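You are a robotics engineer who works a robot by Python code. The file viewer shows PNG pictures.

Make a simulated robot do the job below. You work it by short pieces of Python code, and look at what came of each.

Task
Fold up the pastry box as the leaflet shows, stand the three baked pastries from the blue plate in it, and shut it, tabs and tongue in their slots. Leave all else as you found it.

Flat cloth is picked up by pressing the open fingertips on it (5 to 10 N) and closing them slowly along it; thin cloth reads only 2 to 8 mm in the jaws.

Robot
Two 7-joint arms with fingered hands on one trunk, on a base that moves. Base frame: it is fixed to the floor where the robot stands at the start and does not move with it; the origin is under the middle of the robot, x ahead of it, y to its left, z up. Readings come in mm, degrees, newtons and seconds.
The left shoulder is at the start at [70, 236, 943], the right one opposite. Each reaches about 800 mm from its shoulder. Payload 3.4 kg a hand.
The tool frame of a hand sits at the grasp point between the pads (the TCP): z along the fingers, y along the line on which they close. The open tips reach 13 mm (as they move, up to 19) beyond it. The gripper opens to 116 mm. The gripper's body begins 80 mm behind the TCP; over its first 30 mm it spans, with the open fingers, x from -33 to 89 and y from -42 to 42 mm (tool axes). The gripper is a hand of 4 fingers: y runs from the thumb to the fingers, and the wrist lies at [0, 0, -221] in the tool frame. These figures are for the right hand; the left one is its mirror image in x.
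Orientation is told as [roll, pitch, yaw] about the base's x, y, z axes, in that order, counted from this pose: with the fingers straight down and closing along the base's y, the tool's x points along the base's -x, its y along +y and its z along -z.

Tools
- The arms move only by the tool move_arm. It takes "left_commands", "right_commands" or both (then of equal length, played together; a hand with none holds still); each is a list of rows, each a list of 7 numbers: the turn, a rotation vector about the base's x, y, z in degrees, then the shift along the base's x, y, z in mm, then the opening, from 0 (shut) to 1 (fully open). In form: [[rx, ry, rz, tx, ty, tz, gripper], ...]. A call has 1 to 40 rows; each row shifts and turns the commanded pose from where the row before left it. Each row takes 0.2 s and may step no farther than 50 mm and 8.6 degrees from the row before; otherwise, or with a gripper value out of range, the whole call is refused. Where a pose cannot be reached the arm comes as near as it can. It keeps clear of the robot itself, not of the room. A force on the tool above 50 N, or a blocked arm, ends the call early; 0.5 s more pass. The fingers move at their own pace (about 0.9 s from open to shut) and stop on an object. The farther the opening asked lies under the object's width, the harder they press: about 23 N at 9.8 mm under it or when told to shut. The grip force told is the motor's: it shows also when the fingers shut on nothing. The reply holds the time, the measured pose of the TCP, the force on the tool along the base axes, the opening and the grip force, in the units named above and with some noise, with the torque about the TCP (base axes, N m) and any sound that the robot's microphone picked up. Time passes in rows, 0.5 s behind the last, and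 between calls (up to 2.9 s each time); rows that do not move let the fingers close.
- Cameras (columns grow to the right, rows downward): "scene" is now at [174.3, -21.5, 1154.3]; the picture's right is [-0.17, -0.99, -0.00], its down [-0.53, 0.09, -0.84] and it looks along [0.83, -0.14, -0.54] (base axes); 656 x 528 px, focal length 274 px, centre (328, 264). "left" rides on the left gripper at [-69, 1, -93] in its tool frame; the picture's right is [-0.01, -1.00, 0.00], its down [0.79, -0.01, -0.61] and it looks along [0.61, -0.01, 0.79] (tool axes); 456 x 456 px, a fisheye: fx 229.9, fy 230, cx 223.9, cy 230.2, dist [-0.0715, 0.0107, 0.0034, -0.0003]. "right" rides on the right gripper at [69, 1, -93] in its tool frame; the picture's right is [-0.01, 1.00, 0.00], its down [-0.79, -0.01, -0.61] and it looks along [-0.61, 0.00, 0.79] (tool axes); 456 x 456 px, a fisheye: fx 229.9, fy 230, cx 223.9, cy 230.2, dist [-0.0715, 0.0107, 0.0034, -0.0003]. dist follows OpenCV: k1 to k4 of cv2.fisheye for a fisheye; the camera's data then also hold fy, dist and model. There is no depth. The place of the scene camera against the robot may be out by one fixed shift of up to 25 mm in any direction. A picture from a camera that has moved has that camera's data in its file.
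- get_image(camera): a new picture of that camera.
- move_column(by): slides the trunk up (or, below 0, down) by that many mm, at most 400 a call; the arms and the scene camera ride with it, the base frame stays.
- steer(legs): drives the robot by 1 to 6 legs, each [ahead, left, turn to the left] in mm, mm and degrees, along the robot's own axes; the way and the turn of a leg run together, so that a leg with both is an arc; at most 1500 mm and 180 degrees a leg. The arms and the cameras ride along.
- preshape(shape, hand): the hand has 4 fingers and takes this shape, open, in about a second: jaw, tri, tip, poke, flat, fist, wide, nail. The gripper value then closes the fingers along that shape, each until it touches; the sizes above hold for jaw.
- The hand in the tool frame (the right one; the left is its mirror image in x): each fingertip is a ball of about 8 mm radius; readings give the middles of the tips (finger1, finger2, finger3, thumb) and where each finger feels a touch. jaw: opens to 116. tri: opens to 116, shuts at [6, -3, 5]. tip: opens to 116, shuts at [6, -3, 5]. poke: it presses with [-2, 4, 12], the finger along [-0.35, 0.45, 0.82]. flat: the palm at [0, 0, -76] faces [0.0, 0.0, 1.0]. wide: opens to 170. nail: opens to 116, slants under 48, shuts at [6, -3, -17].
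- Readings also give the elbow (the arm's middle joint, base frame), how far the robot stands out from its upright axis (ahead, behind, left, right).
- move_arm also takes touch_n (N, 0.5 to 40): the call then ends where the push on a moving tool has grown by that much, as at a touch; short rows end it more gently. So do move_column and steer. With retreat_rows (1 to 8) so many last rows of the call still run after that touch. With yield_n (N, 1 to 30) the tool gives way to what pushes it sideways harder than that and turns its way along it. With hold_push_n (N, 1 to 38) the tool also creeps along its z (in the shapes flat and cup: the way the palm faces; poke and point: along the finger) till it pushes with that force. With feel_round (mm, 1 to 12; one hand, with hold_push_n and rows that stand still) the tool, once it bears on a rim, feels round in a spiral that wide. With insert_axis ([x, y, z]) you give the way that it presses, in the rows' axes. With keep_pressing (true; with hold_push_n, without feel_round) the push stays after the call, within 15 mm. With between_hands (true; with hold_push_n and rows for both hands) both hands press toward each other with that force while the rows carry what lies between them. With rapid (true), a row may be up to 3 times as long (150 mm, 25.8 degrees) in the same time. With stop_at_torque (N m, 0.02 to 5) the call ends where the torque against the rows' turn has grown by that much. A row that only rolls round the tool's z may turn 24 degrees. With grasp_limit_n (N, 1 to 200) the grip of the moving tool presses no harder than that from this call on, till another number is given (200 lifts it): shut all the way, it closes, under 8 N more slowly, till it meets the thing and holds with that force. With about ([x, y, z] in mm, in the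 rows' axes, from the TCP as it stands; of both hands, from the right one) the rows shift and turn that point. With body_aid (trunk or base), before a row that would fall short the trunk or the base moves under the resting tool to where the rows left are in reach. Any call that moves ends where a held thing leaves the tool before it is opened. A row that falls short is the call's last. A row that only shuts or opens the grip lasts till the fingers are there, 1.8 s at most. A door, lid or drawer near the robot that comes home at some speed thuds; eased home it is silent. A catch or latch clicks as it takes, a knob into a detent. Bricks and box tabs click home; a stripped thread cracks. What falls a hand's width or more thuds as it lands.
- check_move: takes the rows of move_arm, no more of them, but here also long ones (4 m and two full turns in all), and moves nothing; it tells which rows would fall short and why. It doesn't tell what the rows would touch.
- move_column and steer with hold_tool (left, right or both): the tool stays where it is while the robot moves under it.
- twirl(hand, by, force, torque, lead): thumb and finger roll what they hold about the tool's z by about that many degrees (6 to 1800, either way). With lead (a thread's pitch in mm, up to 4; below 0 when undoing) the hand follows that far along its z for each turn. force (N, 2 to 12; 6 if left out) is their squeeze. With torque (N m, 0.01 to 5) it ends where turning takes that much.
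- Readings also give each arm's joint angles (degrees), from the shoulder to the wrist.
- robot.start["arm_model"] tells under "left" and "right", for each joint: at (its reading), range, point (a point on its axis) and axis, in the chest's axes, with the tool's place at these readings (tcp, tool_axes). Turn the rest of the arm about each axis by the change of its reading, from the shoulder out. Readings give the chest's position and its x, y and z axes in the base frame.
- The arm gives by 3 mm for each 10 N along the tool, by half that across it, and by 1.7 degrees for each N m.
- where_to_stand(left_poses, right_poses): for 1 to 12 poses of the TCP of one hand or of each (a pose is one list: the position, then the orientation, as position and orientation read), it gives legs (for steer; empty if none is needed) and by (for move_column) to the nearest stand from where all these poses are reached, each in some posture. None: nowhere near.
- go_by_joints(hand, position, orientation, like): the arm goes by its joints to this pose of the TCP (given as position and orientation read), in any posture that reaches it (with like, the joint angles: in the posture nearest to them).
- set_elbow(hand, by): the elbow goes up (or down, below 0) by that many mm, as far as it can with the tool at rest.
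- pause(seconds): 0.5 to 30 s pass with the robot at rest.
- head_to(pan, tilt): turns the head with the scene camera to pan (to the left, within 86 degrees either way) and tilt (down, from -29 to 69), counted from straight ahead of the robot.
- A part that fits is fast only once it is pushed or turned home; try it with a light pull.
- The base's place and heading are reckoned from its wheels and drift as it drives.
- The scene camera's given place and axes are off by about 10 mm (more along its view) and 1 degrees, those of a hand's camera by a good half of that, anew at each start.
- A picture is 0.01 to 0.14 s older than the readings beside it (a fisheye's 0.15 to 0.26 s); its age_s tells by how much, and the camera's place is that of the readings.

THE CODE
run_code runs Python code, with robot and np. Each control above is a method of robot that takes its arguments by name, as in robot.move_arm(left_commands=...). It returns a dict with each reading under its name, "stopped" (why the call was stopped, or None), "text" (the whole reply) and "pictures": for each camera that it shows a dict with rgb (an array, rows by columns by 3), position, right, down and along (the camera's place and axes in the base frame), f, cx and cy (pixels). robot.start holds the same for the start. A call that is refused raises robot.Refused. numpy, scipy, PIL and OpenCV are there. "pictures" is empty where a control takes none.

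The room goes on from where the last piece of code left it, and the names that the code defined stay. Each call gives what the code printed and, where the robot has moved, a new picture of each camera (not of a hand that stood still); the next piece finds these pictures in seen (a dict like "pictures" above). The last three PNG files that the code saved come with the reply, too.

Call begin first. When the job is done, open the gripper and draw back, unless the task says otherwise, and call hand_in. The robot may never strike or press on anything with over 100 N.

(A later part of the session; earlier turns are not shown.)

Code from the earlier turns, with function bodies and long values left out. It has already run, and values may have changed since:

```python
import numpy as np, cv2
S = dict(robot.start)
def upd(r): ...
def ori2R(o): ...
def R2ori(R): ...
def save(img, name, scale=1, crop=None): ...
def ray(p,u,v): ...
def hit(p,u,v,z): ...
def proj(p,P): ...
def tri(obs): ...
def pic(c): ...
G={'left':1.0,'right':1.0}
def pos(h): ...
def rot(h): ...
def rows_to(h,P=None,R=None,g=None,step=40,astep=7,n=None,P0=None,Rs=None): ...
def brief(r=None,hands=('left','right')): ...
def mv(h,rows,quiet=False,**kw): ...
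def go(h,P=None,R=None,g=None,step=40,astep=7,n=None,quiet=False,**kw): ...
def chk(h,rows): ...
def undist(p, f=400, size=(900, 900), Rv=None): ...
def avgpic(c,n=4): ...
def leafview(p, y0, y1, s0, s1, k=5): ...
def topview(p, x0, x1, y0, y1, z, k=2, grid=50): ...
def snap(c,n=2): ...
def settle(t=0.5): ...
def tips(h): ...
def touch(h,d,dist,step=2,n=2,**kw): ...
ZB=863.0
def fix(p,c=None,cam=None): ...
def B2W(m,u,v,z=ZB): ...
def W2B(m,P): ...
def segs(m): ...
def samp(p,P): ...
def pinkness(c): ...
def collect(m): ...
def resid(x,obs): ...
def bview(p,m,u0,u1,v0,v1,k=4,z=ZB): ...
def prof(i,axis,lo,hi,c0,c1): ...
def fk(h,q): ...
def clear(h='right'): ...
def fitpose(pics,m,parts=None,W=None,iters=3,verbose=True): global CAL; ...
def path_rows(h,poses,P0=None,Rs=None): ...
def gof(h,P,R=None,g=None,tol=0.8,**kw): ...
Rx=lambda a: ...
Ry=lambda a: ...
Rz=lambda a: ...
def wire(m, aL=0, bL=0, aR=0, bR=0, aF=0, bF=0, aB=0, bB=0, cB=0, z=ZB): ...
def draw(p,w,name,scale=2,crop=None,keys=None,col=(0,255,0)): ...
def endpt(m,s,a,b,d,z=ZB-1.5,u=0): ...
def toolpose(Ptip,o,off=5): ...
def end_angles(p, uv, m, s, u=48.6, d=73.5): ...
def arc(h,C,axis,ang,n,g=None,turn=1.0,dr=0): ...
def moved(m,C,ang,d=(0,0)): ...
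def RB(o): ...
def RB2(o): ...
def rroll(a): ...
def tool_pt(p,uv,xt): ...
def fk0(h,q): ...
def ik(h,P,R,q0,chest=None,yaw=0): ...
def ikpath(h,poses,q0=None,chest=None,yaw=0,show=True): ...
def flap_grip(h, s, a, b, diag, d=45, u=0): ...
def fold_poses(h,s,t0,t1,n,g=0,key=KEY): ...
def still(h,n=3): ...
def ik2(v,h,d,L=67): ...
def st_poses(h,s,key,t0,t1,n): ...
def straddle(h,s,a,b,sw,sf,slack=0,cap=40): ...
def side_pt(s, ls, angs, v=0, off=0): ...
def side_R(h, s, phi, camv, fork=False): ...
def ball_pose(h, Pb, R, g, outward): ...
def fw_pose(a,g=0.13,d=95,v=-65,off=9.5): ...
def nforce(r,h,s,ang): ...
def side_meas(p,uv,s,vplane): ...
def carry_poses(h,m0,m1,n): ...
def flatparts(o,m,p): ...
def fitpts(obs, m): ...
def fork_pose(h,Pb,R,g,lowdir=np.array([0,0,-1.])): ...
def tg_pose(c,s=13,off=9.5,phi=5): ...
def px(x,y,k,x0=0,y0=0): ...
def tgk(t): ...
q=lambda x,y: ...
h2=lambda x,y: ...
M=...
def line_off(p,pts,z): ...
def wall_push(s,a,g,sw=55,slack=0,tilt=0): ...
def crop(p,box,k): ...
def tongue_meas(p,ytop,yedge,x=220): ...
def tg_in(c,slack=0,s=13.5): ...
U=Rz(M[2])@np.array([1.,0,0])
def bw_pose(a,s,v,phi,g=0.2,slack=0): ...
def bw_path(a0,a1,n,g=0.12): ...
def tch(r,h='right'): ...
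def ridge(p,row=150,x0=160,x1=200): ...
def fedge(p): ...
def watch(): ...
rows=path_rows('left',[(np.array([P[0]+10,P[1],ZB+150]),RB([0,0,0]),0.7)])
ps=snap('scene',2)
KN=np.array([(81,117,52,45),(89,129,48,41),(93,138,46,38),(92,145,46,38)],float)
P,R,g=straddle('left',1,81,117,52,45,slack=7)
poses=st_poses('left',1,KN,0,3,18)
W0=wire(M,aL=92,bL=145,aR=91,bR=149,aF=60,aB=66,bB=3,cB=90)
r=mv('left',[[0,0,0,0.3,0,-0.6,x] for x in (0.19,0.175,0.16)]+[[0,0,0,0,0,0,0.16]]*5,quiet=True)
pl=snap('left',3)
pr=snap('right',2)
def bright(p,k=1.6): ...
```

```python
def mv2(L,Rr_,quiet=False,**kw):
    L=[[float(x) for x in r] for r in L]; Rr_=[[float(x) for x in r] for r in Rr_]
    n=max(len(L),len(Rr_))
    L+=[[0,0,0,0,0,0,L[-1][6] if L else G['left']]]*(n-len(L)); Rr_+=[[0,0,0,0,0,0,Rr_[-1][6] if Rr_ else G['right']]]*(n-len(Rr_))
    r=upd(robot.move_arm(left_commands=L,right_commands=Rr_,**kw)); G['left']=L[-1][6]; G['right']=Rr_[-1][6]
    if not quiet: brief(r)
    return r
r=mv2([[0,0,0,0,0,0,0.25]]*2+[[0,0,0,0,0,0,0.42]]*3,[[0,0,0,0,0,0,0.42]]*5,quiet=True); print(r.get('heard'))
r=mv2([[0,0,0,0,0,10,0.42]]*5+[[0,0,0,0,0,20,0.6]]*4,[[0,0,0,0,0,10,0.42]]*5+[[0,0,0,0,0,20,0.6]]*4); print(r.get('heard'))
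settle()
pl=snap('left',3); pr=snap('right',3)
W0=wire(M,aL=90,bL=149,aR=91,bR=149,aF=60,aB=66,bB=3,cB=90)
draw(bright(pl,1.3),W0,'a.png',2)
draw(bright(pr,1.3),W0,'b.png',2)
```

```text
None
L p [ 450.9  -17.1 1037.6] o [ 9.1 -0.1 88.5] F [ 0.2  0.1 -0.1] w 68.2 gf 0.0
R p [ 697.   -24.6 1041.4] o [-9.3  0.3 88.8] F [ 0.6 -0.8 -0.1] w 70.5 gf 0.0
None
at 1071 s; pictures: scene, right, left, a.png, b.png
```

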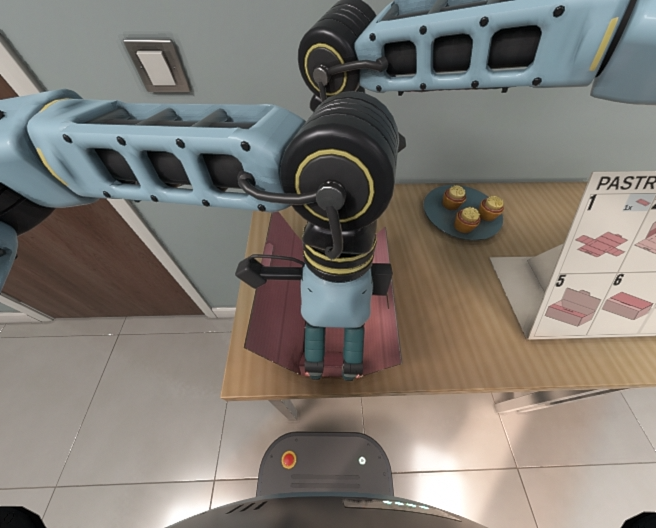

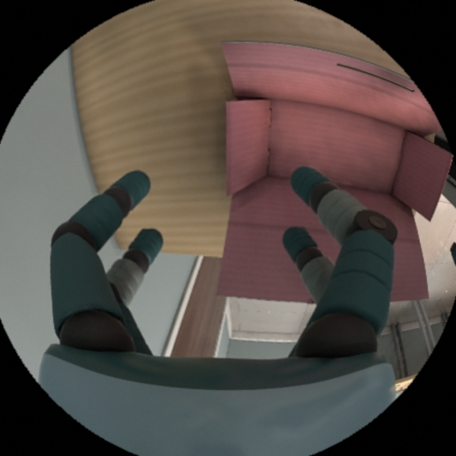

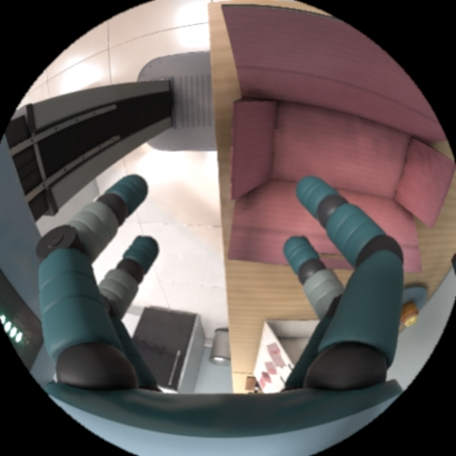

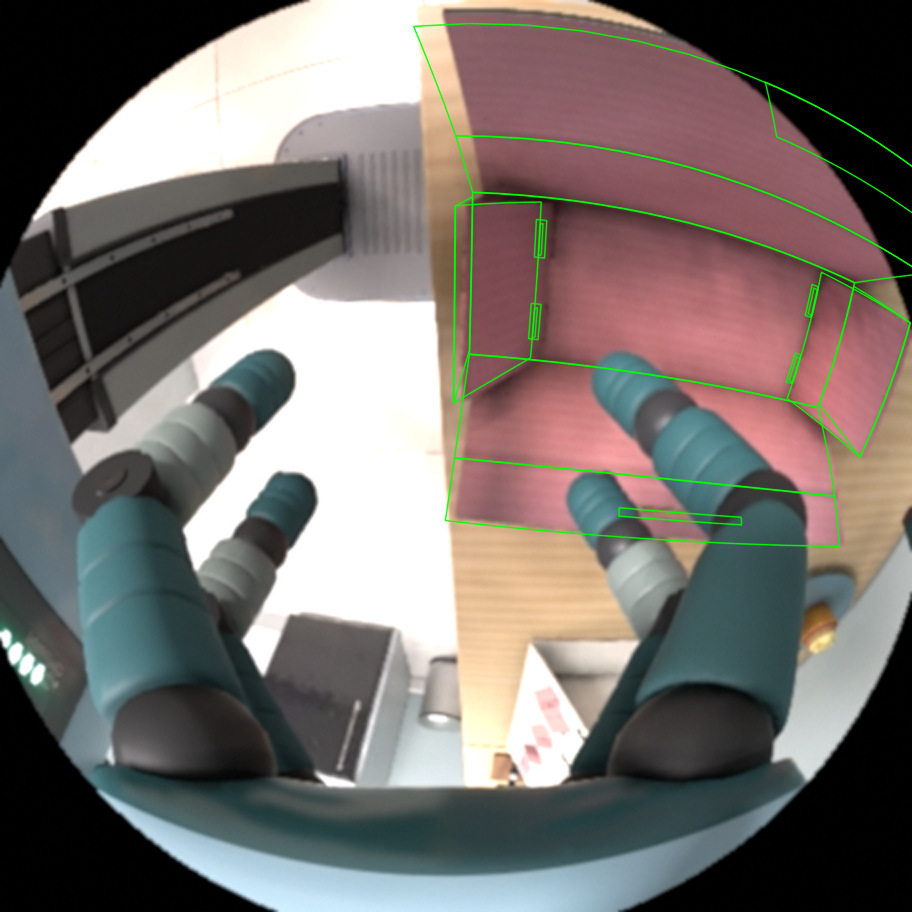

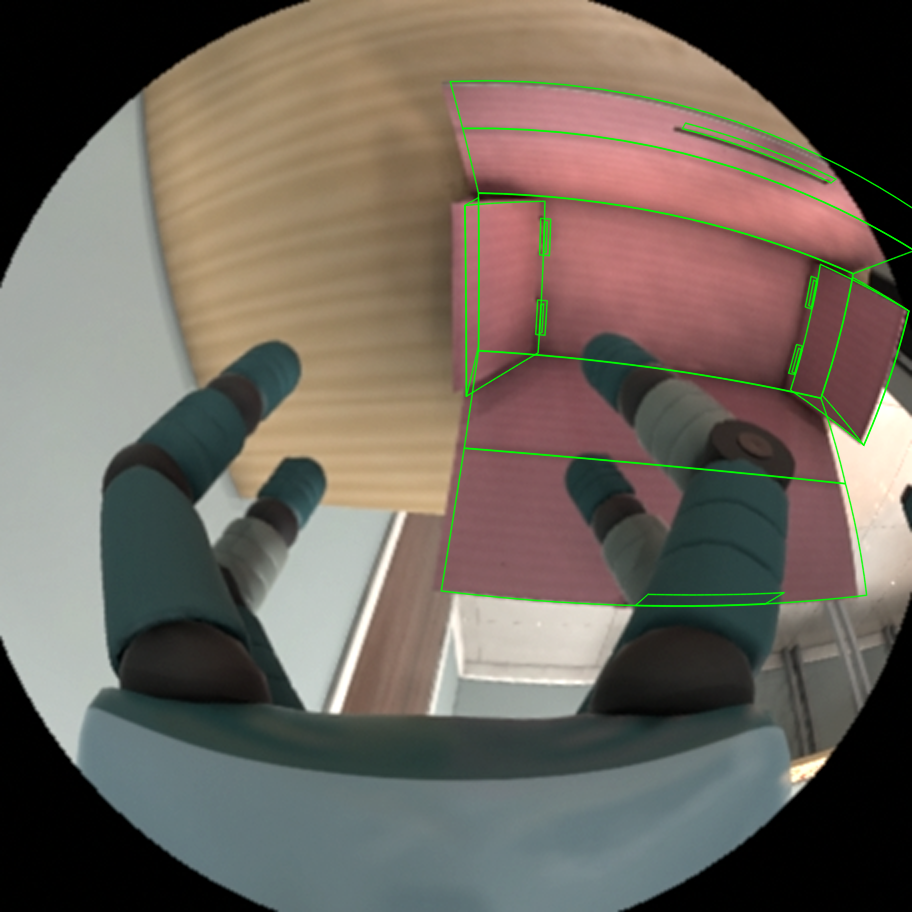

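```python
M[0]=577.0
def back_pose(a,s=86,phi=35,g=0.7,slack=0,v=0): return bw_pose(a,s,v,phi,g,slack)
def lip_pose(a,b,s=29.5,phi=40,g=0.7,slack=0,v=0):
    Pb=side_pt(-1,[70.5,s],[a,b],v,9.0+slack); R=side_R('right',-1,phi,-1,fork=True)
    return fork_pose('right',Pb,R,g)
Pf,Rf,gf_=lip_pose(60,0,slack=0); Pb_,Rb_,gb_=back_pose(64,slack=12)
print(Pf,R2ori(Rf),Pb_,R2ori(Rb_))
posesR=[(np.array([640,-110,1050.]),RB([0,0,0])@Ry(-20),0.7),(Pf-U*35+[0,0,40],Rf,0.7),(Pf-U*20,Rf,0.7)]
print(R2ori(posesR[0][1]), posesR[0][1][:,2])
ikpath('right',posesR+[lip_pose(91,0),lip_pose(91,90,phi=55),lip_pose(58,125,phi=55)])
posesL=[(B2W(M,130,100,ZB+200),RB([0,0,0]),0.7),(B2W(M,200,30,ZB+150),side_R('left',1,50,-1,fork=True),0.7),(Pb_+U*35,Rb_,0.7),(Pb_,Rb_,0.7)]
ikpath('left',posesL+[back_pose(91)])
```

```text
[ 574.9 -122.3  961.4] [  0.  -50.   88.8] [579.6 102.  916.7] [-0.  55.  88.8]
[ -0.  -20.   88.8] [ 0.   0.3 -0.9]
[ 117.   44. -112.  104.  -60.   67.   54.] err 0.0 elbow [ 444. -419. 1286.] wrist [ 638. -186. 1258.]
[  96.   78. -106.  121.  -49.   51.   24.] err 0.0 elbow [ 333. -511. 1197.] wrist [ 571. -327. 1144.]
[  87.   74. -104.  119.  -52.   45.   22.] err 0.0 elbow [ 349. -505. 1184.] wrist [ 571. -312. 1104.]
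[  88.   63. -102.  121.  -61.   39.   39.] err 0.0 elbow [ 395. -481. 1186.] wrist [ 572. -241. 1122.]
[  98.   46. -109.  119.  -78.   42.   66.] err 0.0 elbow [ 457. -426. 1216.] wrist [ 574. -156. 1137.]
[  93.   54. -106.  120.  -78.   45.   59.] err 0.0 elbow [ 431. -454. 1197.] wrist [ 573. -195. 1125.]
[102.  49. -82. 136. -72.  96.  87.] err 0.0 elbow [ 443.  410. 1241.] wrist [ 480.  111. 1284.]
[ 69.  84. -71. 124. -59.  66.  31.] err 0.0 elbow [ 301.  492. 1185.] wrist [ 554.  321. 1183.]
[ 55.  73. -78. 109. -49.  50.   7.] err 0.0 elbow [ 340.  475. 1139.] wrist [ 584.  318. 1044.]
[ 56.  69. -79. 111. -54.  47.  14.] err 0.0 elbow [ 355.  467. 1130.] wrist [ 583.  283. 1044.]
[ 60.  63. -80. 115. -61.  43.  26.] err 0.0 elbow [ 379.  453. 1124.] wrist [ 582.  234. 1062.]
at 1071 s; pictures: none, as the robot has not moved
```

```python
Pf,Rf,_=lip_pose(60,0,phi=44)
posesR=[(np.array([640,-100,1050.]),RB([0,0,0])@Ry(-20),0.7),(Pf-U*18+[0,0,50],Rf,0.7),(Pf-U*16+[0,0,5],Rf,0.7)]
rowsR=path_rows('right',posesR); rowsL=path_rows('left',posesL[:3])
r=robot.check_move(left_commands=[[float(x) for x in q] for q in rowsL]); print(r['text'][:200])
r=robot.check_move(right_commands=[[float(x) for x in q] for q in rowsR]); print(r['text'][:200])
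r=mv('left',rowsL); r=mv('right',rowsR); clear()
settle()
pl=snap('left',3); pr=snap('right',3); ps=snap('scene',2)
W0=wire(M,aL=90,bL=149,aR=91,bR=149,aF=60,aB=64,bB=3,cB=90)
draw(pl,W0,'a.png',2,keys=['B'])
draw(pr,W0,'b.png',2,keys=['F','B'])
draw(ps,W0,'c.png',3,crop=(150,150,520,420))
```

```text
every row is in reach
left fingertips at the last pose, as now bent (base frame): [[539.0, 144.0, 898.0], [538.0, 123.0, 930.0], [623.0, 120.0, 930.0], [624.0, 142.0, 900.0]]
every row is in reach
right fingertips at the last pose, as now bent (base frame): [[532.0, -144.0, 946.0], [533.0, -118.0, 974.0], [618.0, -120.0, 974.0], [618.0, -146.0, 947.0]]
L p [580.4 139.2 915.8] o [-0.3 55.3 88.8] F [-0.5 -0.3  0.2] w 79.4 gf 0.0
R p [ 574.5 -136.7  964.4] o [ -0.1 -46.   88.8] F [-0.2  0.4 -1.1] w 82.6 gf 0.1
right axis dist to leaflet (upper, fore, hand) [301. 112. 112.] elbow [357.1, -501.7, 1202.6] q [98.5, 70.9, -114.6, 120.7, -55.2, 43.4, 28.3]
at 1078 s; pictures: scene, right, left, a.png, b.png, c.png
```

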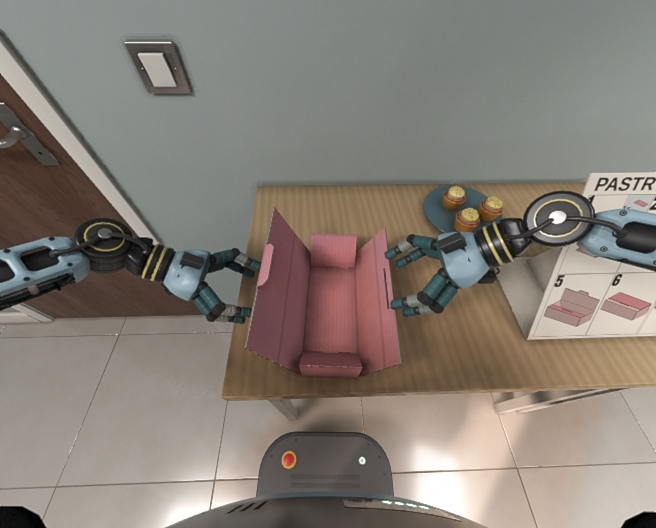

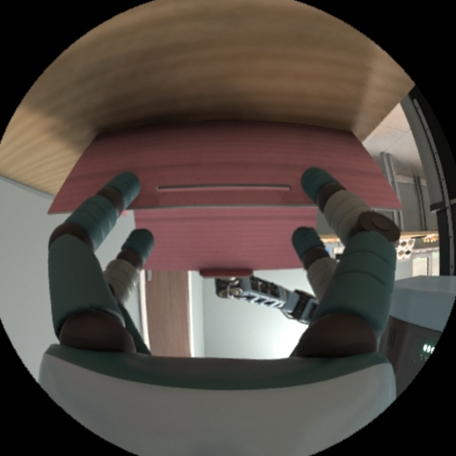

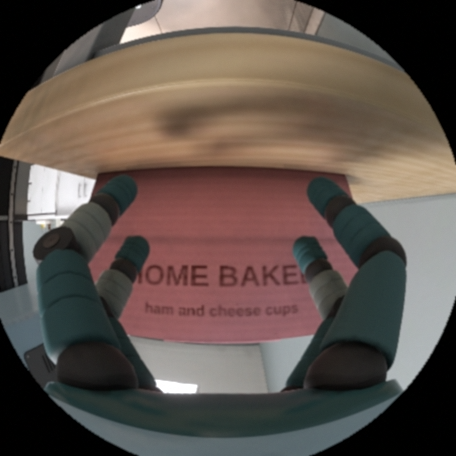

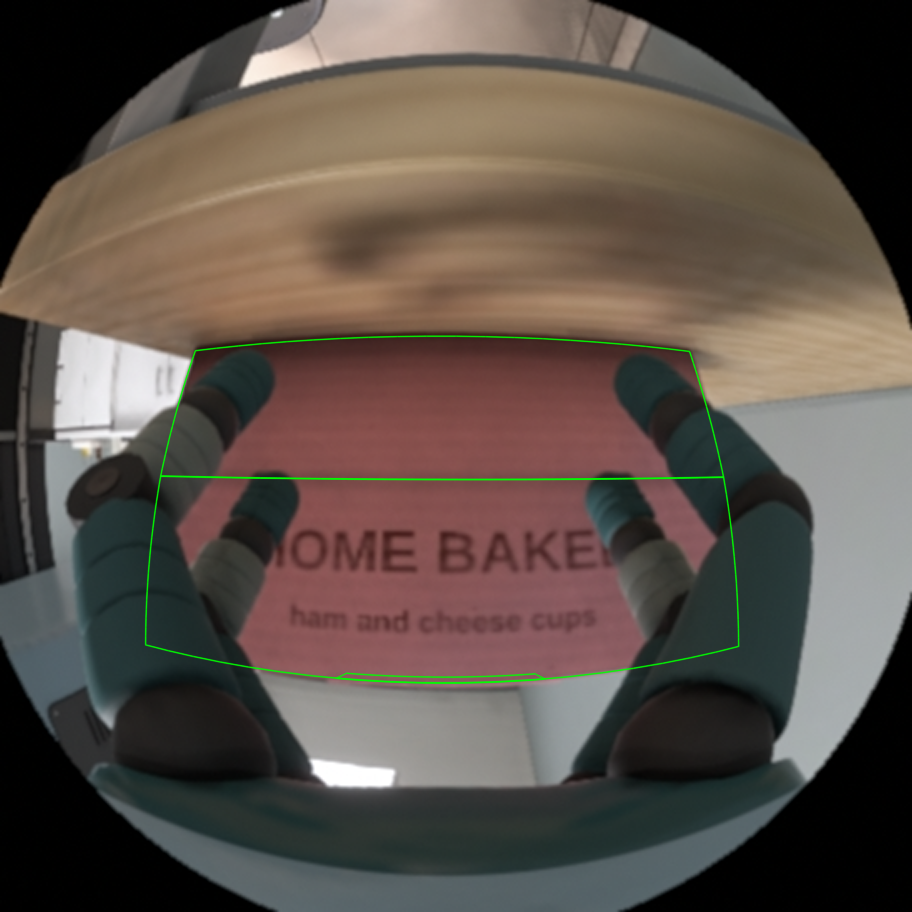

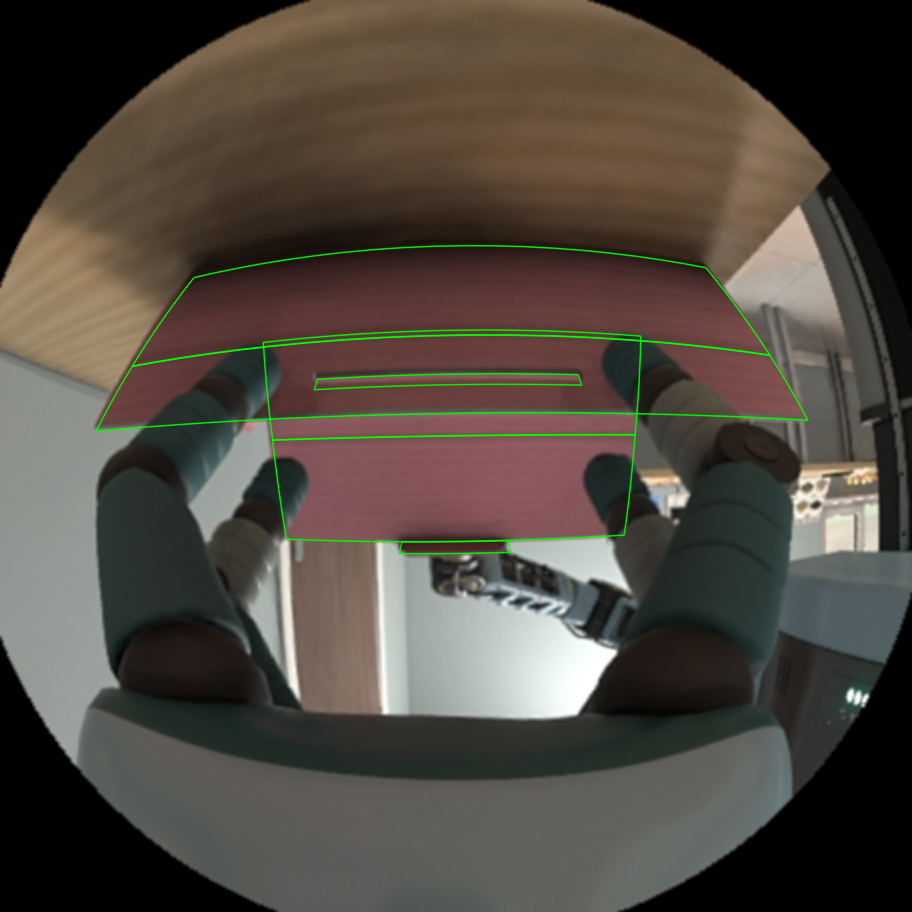

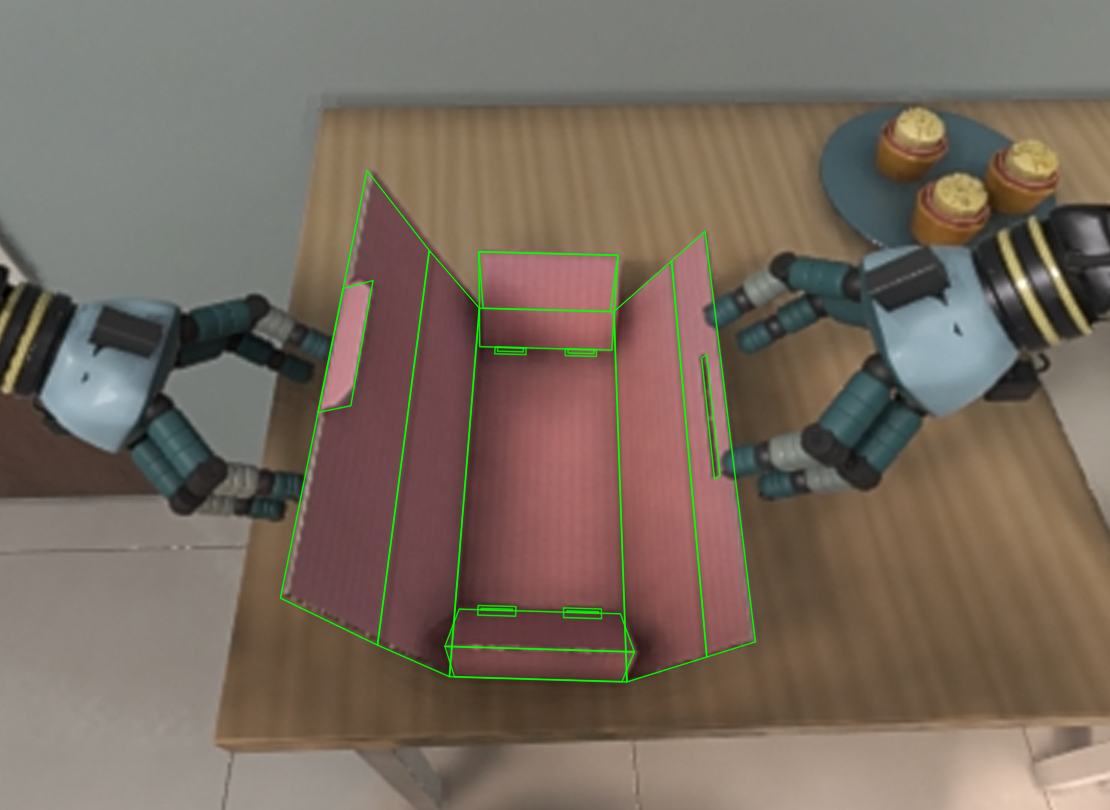

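```python
def two(posesL,posesR):
    L=[];Rr_=[]; pL,rL,pR,rR=pos('left'),rot('left'),pos('right'),rot('right')
    for a,b in zip(posesL,posesR):
        n=max(len(rows_to('left',*a,step=45,astep=8,P0=pL,Rs=rL)),len(rows_to('right',*b,step=45,astep=8,P0=pR,Rs=rR)))
        L+=rows_to('left',*a,n=n,P0=pL,Rs=rL); Rr_+=rows_to('right',*b,n=n,P0=pR,Rs=rR)
        pL,rL,pR,rR=a[0],a[1],b[0],b[1]
    return L,Rr_
L,Rr_=two([back_pose(64,88,slack=20),back_pose(64,88,slack=8),back_pose(64,88,slack=4)],[lip_pose(60,0,30.5,44,slack=10),lip_pose(60,0,30.5,44,slack=6),lip_pose(60,0,30.5,44,slack=4)])
r=mv2(L+[[0]*6+[0.7]]*2,Rr_+[[0]*6+[0.7]]*2)
ts=np.linspace(0,1,16)
L,Rr_=two([back_pose(64+26*t,88-3*t) for t in ts],[lip_pose(60+30*t,2*t,30.5-1.5*t,44) for t in ts])
r=mv2(L+[[0]*6+[0.7]]*3,Rr_+[[0]*6+[0.7]]*3,touch_n=7)
print(r.get('heard'))
pr=snap('right',2); ps=snap('scene',2)
W0=wire(M,aL=90,bL=149,aR=91,bR=149,aF=90,bF=2,aB=90,bB=3,cB=90)
draw(pr,W0,'b.png',2,keys=['F','B'])
draw(ps,W0,'c.png',4,crop=(240,190,440,400))
```

```text
L p [580.7  95.1 923. ] o [ 0.6 55.3 89.1] F [-1.   0.7  0. ] w 79.4 gf 0.1
R p [ 575.8 -124.4  959. ] o [ -0.1 -46.   88.8] F [-0.7 -0.2  0.6] w 82.6 gf 0.1
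  | left_mean force: [-0.04, -0.36, 0.07]
  | right_mean force: [-0.05, 0.08, 0.07]
L p [577.9  54.1 933. ] o [ 0.  54.6 88.5] F [-0.4  1.7  0.1] w 80.3 gf 0.1
R p [577.1 -70.7 978.5] o [ -0.1 -46.   88.8] F [ 0.2 -1.7  1. ] w 79.3 gf 0.0
  | left_mean force: [0.38, 1.48, -0.13]
  | left_touch: [-, [22.4, 54.1, 12.6], [23.4, -54.0, 12.0], -]
  | right_mean force: [-0.09, -1.34, 0.24]
  | right_touch: [[13.9, 53.0, 12.3], -, -, [13.4, -54.4, 12.1]]
None
at 1085 s; pictures: scene, right, left, b.png, c.png
```

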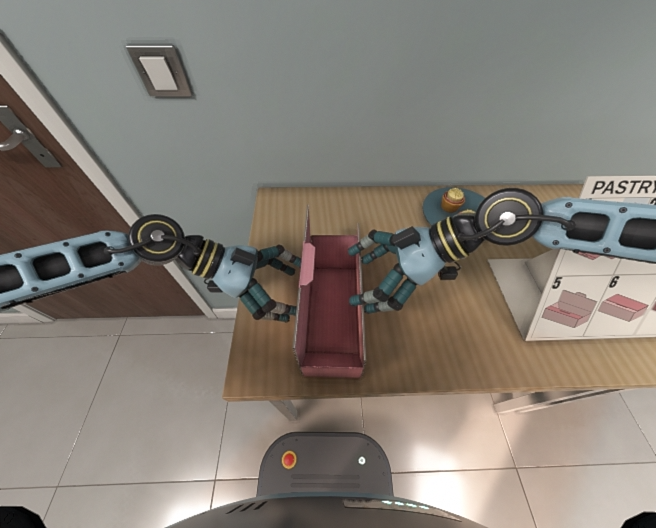

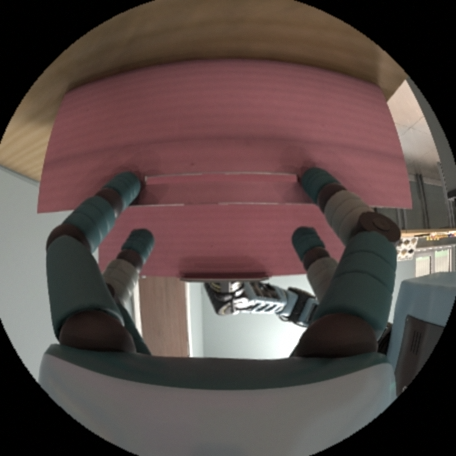

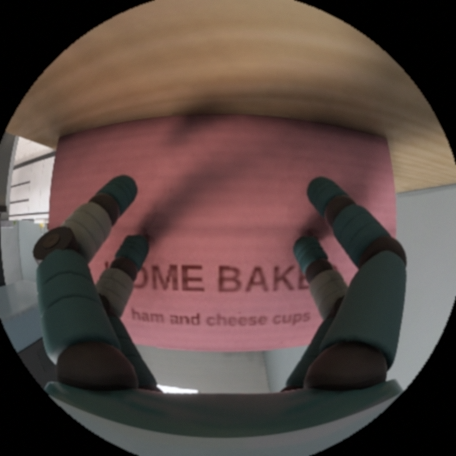

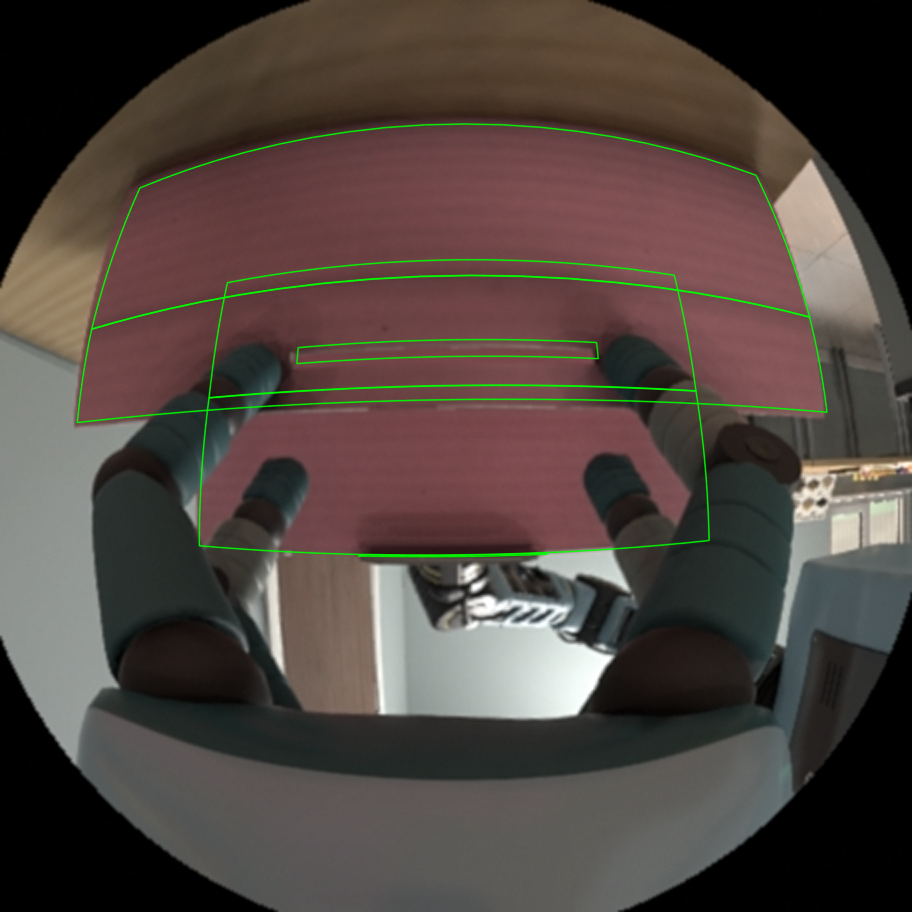

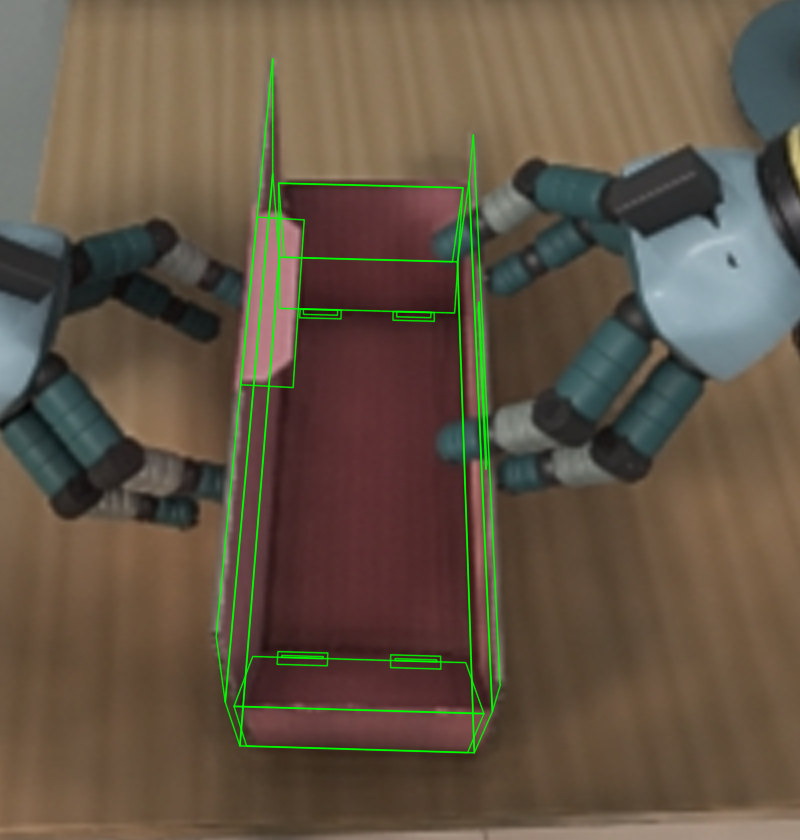

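```python
bs=[4,8,12,16,20,25,30,35,40]
L,Rr_=two([back_pose(91+min(b,12)/12*1.5,84.5) for b in bs],[lip_pose(91,b,29,44) for b in bs])
r=mv2(L+[[0]*6+[0.7]]*3,Rr_+[[0]*6+[0.7]]*3,touch_n=16)
print(r.get('heard'))
pr=snap('right',2); ps=snap('scene',2)
W0=wire(M,aL=90,bL=149,aR=91,bR=149,aF=91,bF=36,aB=91,bB=10,cB=90)
draw(pr,W0,'b.png',2,keys=['F','B'])
draw(bright(ps,1.4),W0,'c.png',4,crop=(240,190,440,400))
```

```text
L p [577.8  53.8 933.1] o [ 0.  55.3 89.1] F [-0.7  7.8 -0.2] w 80.1 gf 0.2
R p [576.6 -52.6 978.6] o [  0.6 -45.7  88.6] F [ 1.2 -7.4  2. ] w 79.8 gf 0.1
  | left_mean force: [-0.8, 8.24, -0.32]
  | left_touch: [-, [22.2, 54.4, 12.7], [22.7, -54.0, 11.9], -]
  | right_mean force: [0.49, -8.11, 1.61]
  | right_touch: [[14.0, 54.9, 11.6], -, -, [13.9, -53.8, 11.9]]
None
at 1088 s; pictures: scene, right, b.png, c.png
```

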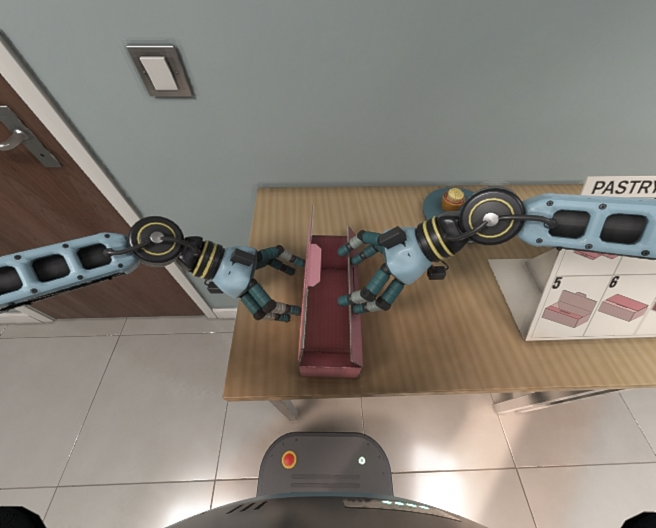

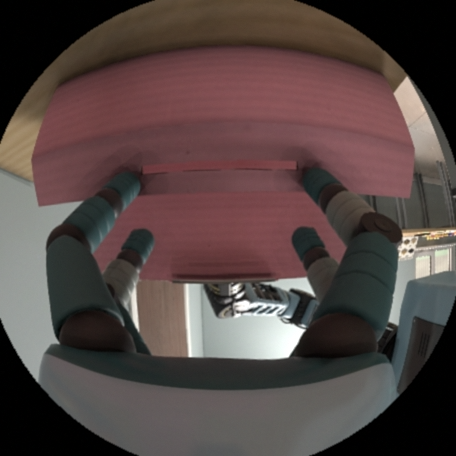

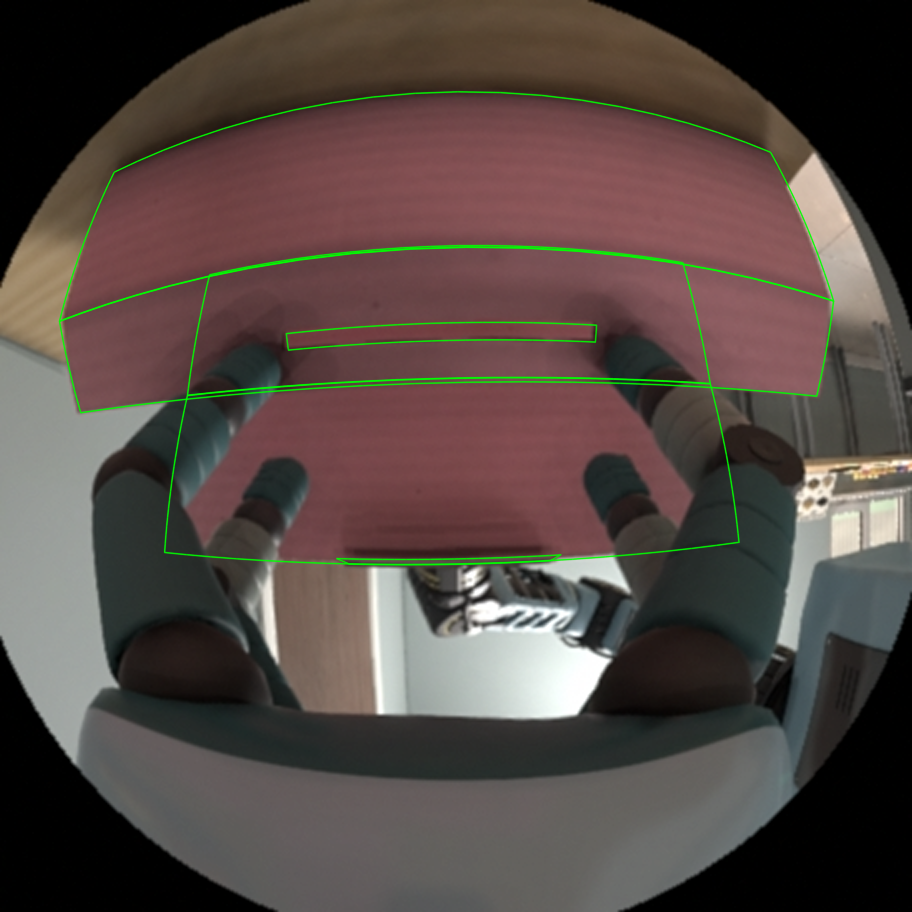

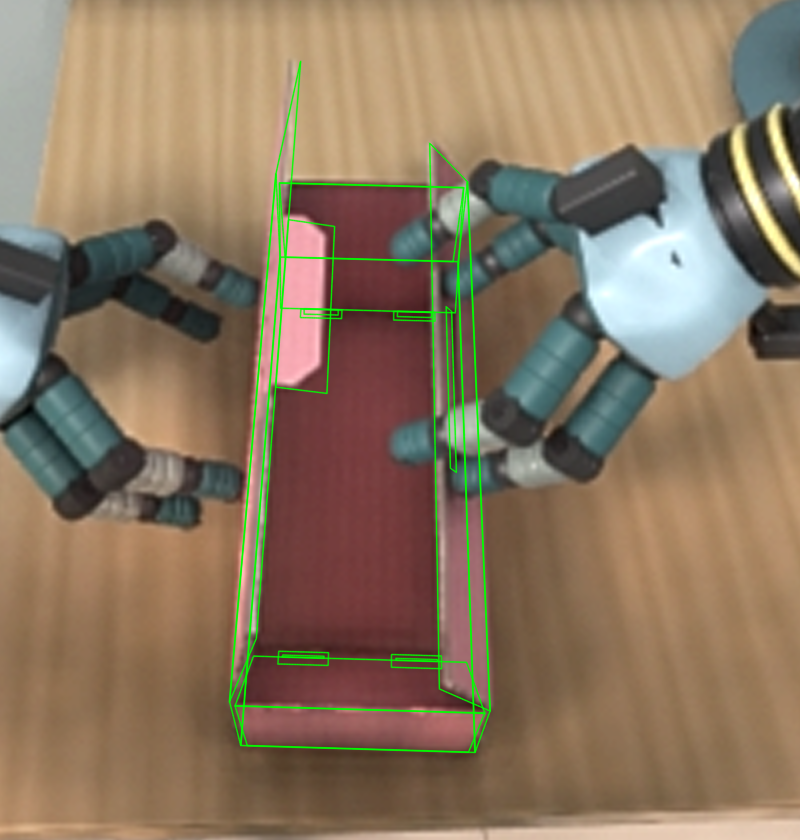

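```python
bs=np.arange(44,89,4)
L,Rr_=two([back_pose(np.interp(b,[40,88],[92.5,88]),84.5) for b in bs],[lip_pose(91,b,28.5,np.interp(b,[40,88],[44,58])) for b in bs])
r=mv2(L+[[0]*6+[0.7]]*2,Rr_+[[0]*6+[0.7]]*2,touch_n=16)
print(r.get('heard'))
pr=snap('right',2); ps=snap('scene',2)
W0=wire(M,aL=90,bL=149,aR=91,bR=149,aF=91,bF=84,aB=88,bB=5,cB=90)
draw(pr,W0,'b.png',2,keys=['F','B'])
draw(bright(ps,1.4),W0,'c.png',4,crop=(240,190,440,400))
```

```text
L p [580.6  53.5 935. ] o [-0.1 54.9 88.6] F [0.2 2.2 0.7] w 79.4 gf 0.0
R p [576.8 -26.8 956.3] o [ -0.2 -32.2  89.1] F [ 1.2 -1.   4.4] w 81.7 gf 0.0
  | left_mean force: [0.3, 1.01, 0.11]
  | left_touch: [-, [23.5, 54.0, 11.9], [22.5, -53.8, 12.6], -]
  | right_mean force: [0.83, -1.05, 5.83]
  | right_touch: [[22.8, 53.8, 11.7], -, -, -]
None
at 1092 s; pictures: scene, right, b.png, c.png
```

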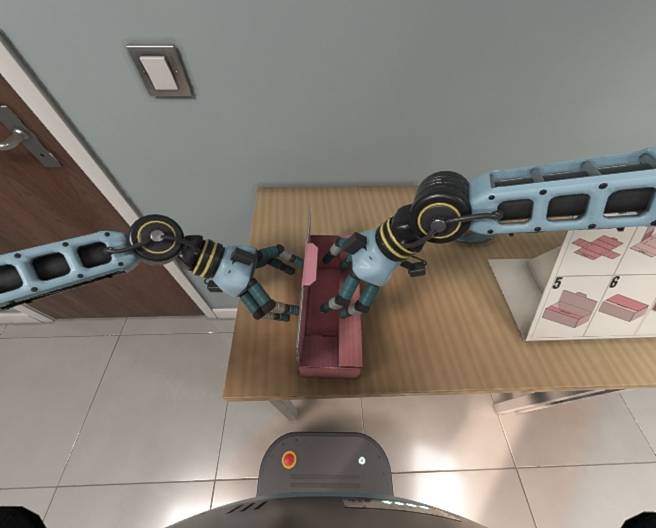

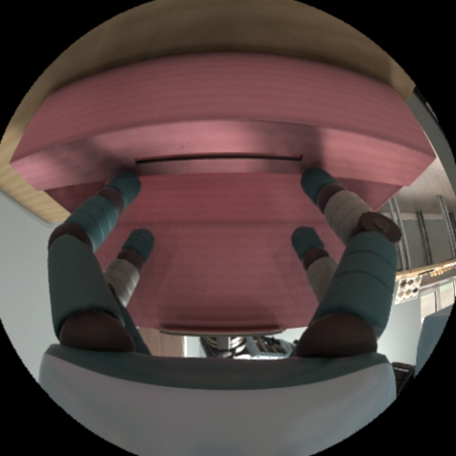

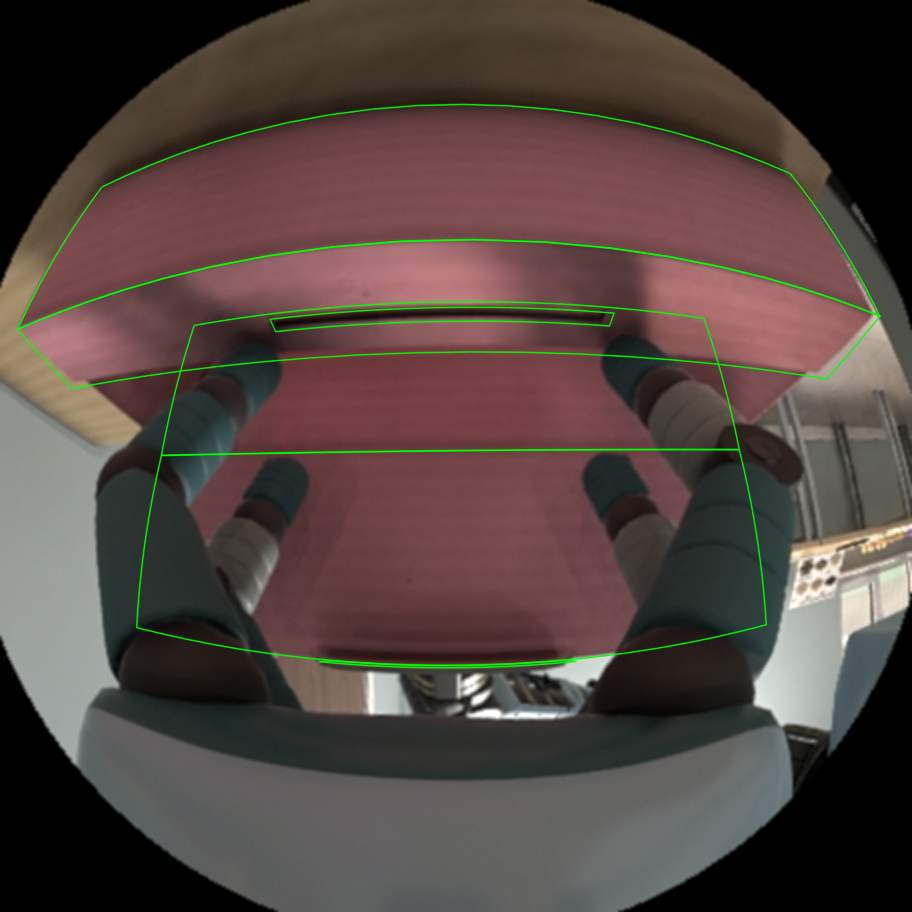

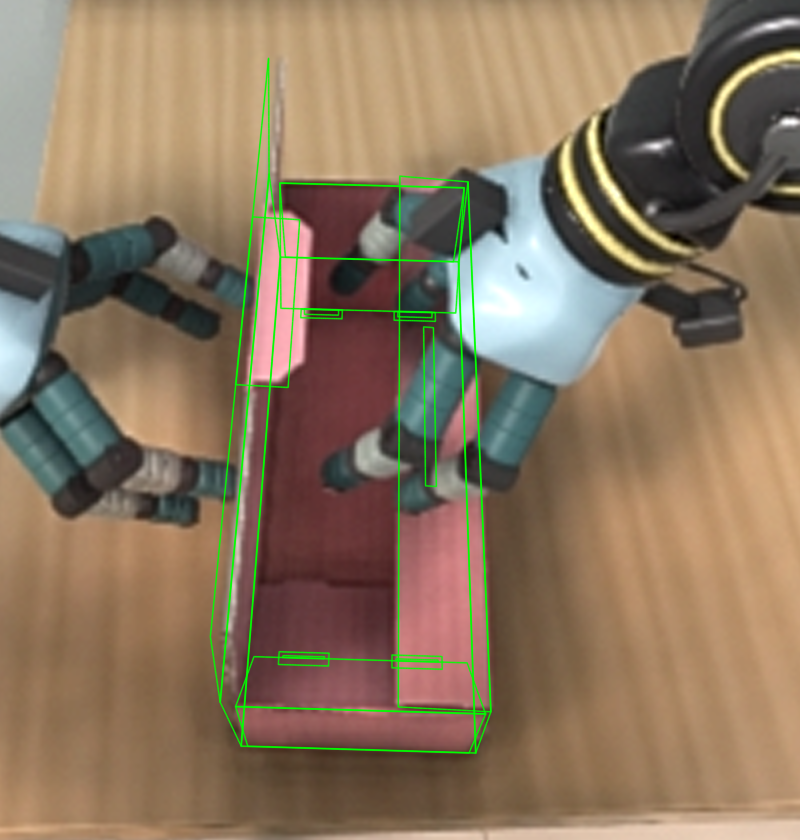

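```python
KL=np.array([(91,88,28.5,58),(80,93,28.5,58),(70,97,28,58),(62,101,27.5,58),(58,108,27.5,60),(57,124,27.5,66)],float)
def lip_path(t0,t1,n): return [lip_pose(*[np.interp(t,np.arange(len(KL)),KL[:,k]) for k in range(4)]) for t in np.linspace(t0,t1,n+1)[1:]]
pR=lip_path(0,3.3,14)
L,Rr_=two([back_pose(88-3*t,84.5) for t in np.linspace(0,1,len(pR))],pR)
r=mv2(L+[[0]*6+[0.7]]*2,Rr_+[[0]*6+[0.7]]*2,touch_n=8)
print(r.get('heard'))
pr=snap('right',2); ps=snap('scene',2)
W0=wire(M,aL=82,bL=120,aR=91,bR=149,aF=61,bF=101,aB=85,bB=7,cB=90)
draw(pr,W0,'b.png',2,keys=['F','B'])
draw(bright(ps,1.4),W0,'c.png',4,crop=(240,190,440,400))
```

```text
L p [577.6  61.6 931.4] o [-0.1 54.9 88.6] F [-0.5  1.3  1.3] w 79.3 gf 0.1
R p [574.5 -70.  953.5] o [ -0.2 -31.5  88.8] F [ 0.  -1.3  6.6] w 82.9 gf 0.1
  | left_mean force: [0.35, 1.06, 0.37]
  | left_touch: [-, -, [23.0, -54.3, 12.3], -]
  | right_mean force: [-0.83, -0.48, 5.29]
  | right_touch: [[23.2, 52.8, 12.9], -, -, [24.2, -54.4, 13.2]]
None
at 1096 s; pictures: scene, right, left, b.png, c.png
```

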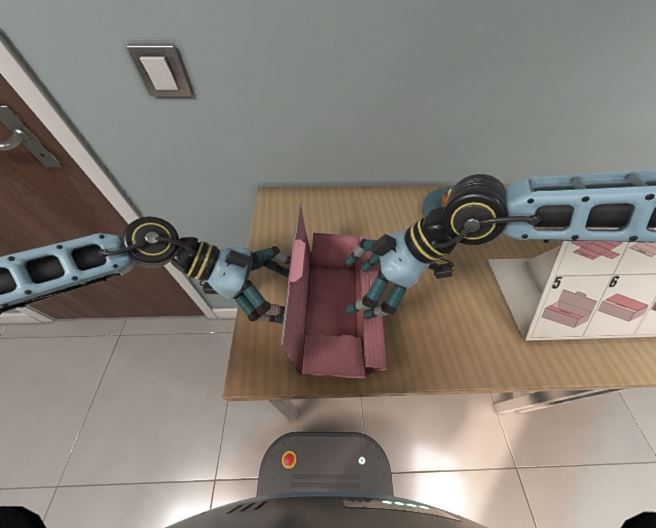

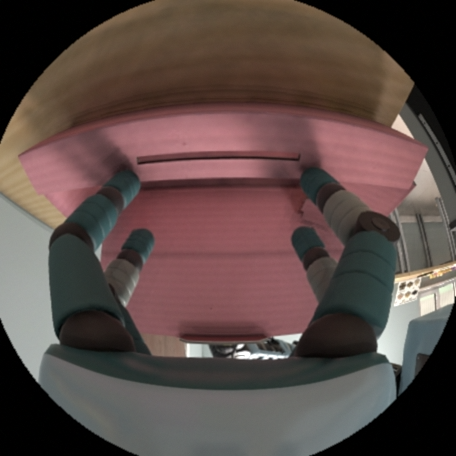

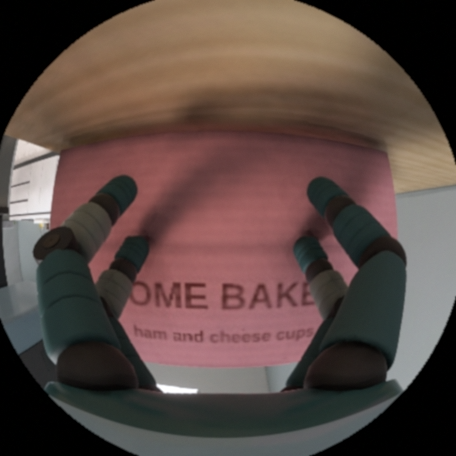

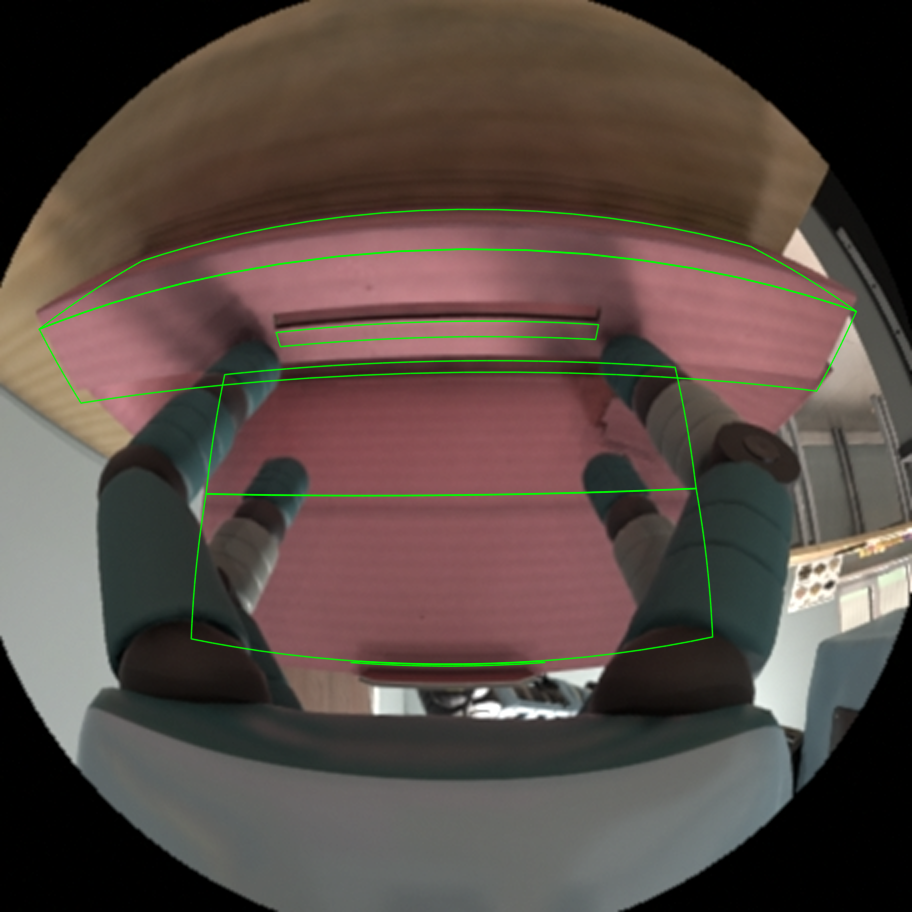

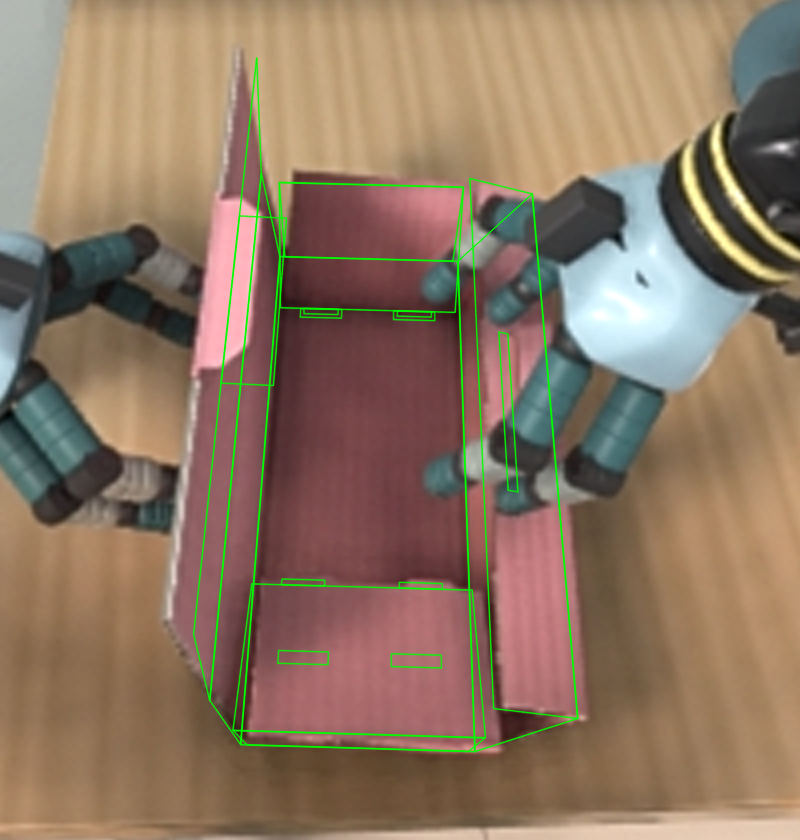

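```python
r=mv('left',path_rows('left',[back_pose(85+3*t,84.5-10*t) for t in np.linspace(0,1,6)[1:]])+still('left',2))
pr=snap('right',2); ps=snap('scene',2)
W0=wire(M,aL=80,bL=120,aR=91,bR=149,aF=58,bF=105,aB=86,bB=7,cB=90)
draw(pr,W0,'b.png',2,keys=['F','B'])
draw(bright(ps,1.4),W0,'c.png',4,crop=(240,190,440,400))
```

```text
L p [577.6  59.  922.5] o [ 0.4 55.1 89.2] F [-0.3  0.9  0.6] w 80.5 gf 0.0
  | left_mean force: [-0.1, 1.04, 1.57]
  | left_touch: [-, [22.6, 53.6, 12.8], -, -]
  | right_mean force: [0.41, -0.21, 5.29]
  | right_touch: [[23.1, 53.1, 12.8], -, -, [23.5, -52.9, 12.2]]
at 1098 s; pictures: scene, left, b.png, c.png
```

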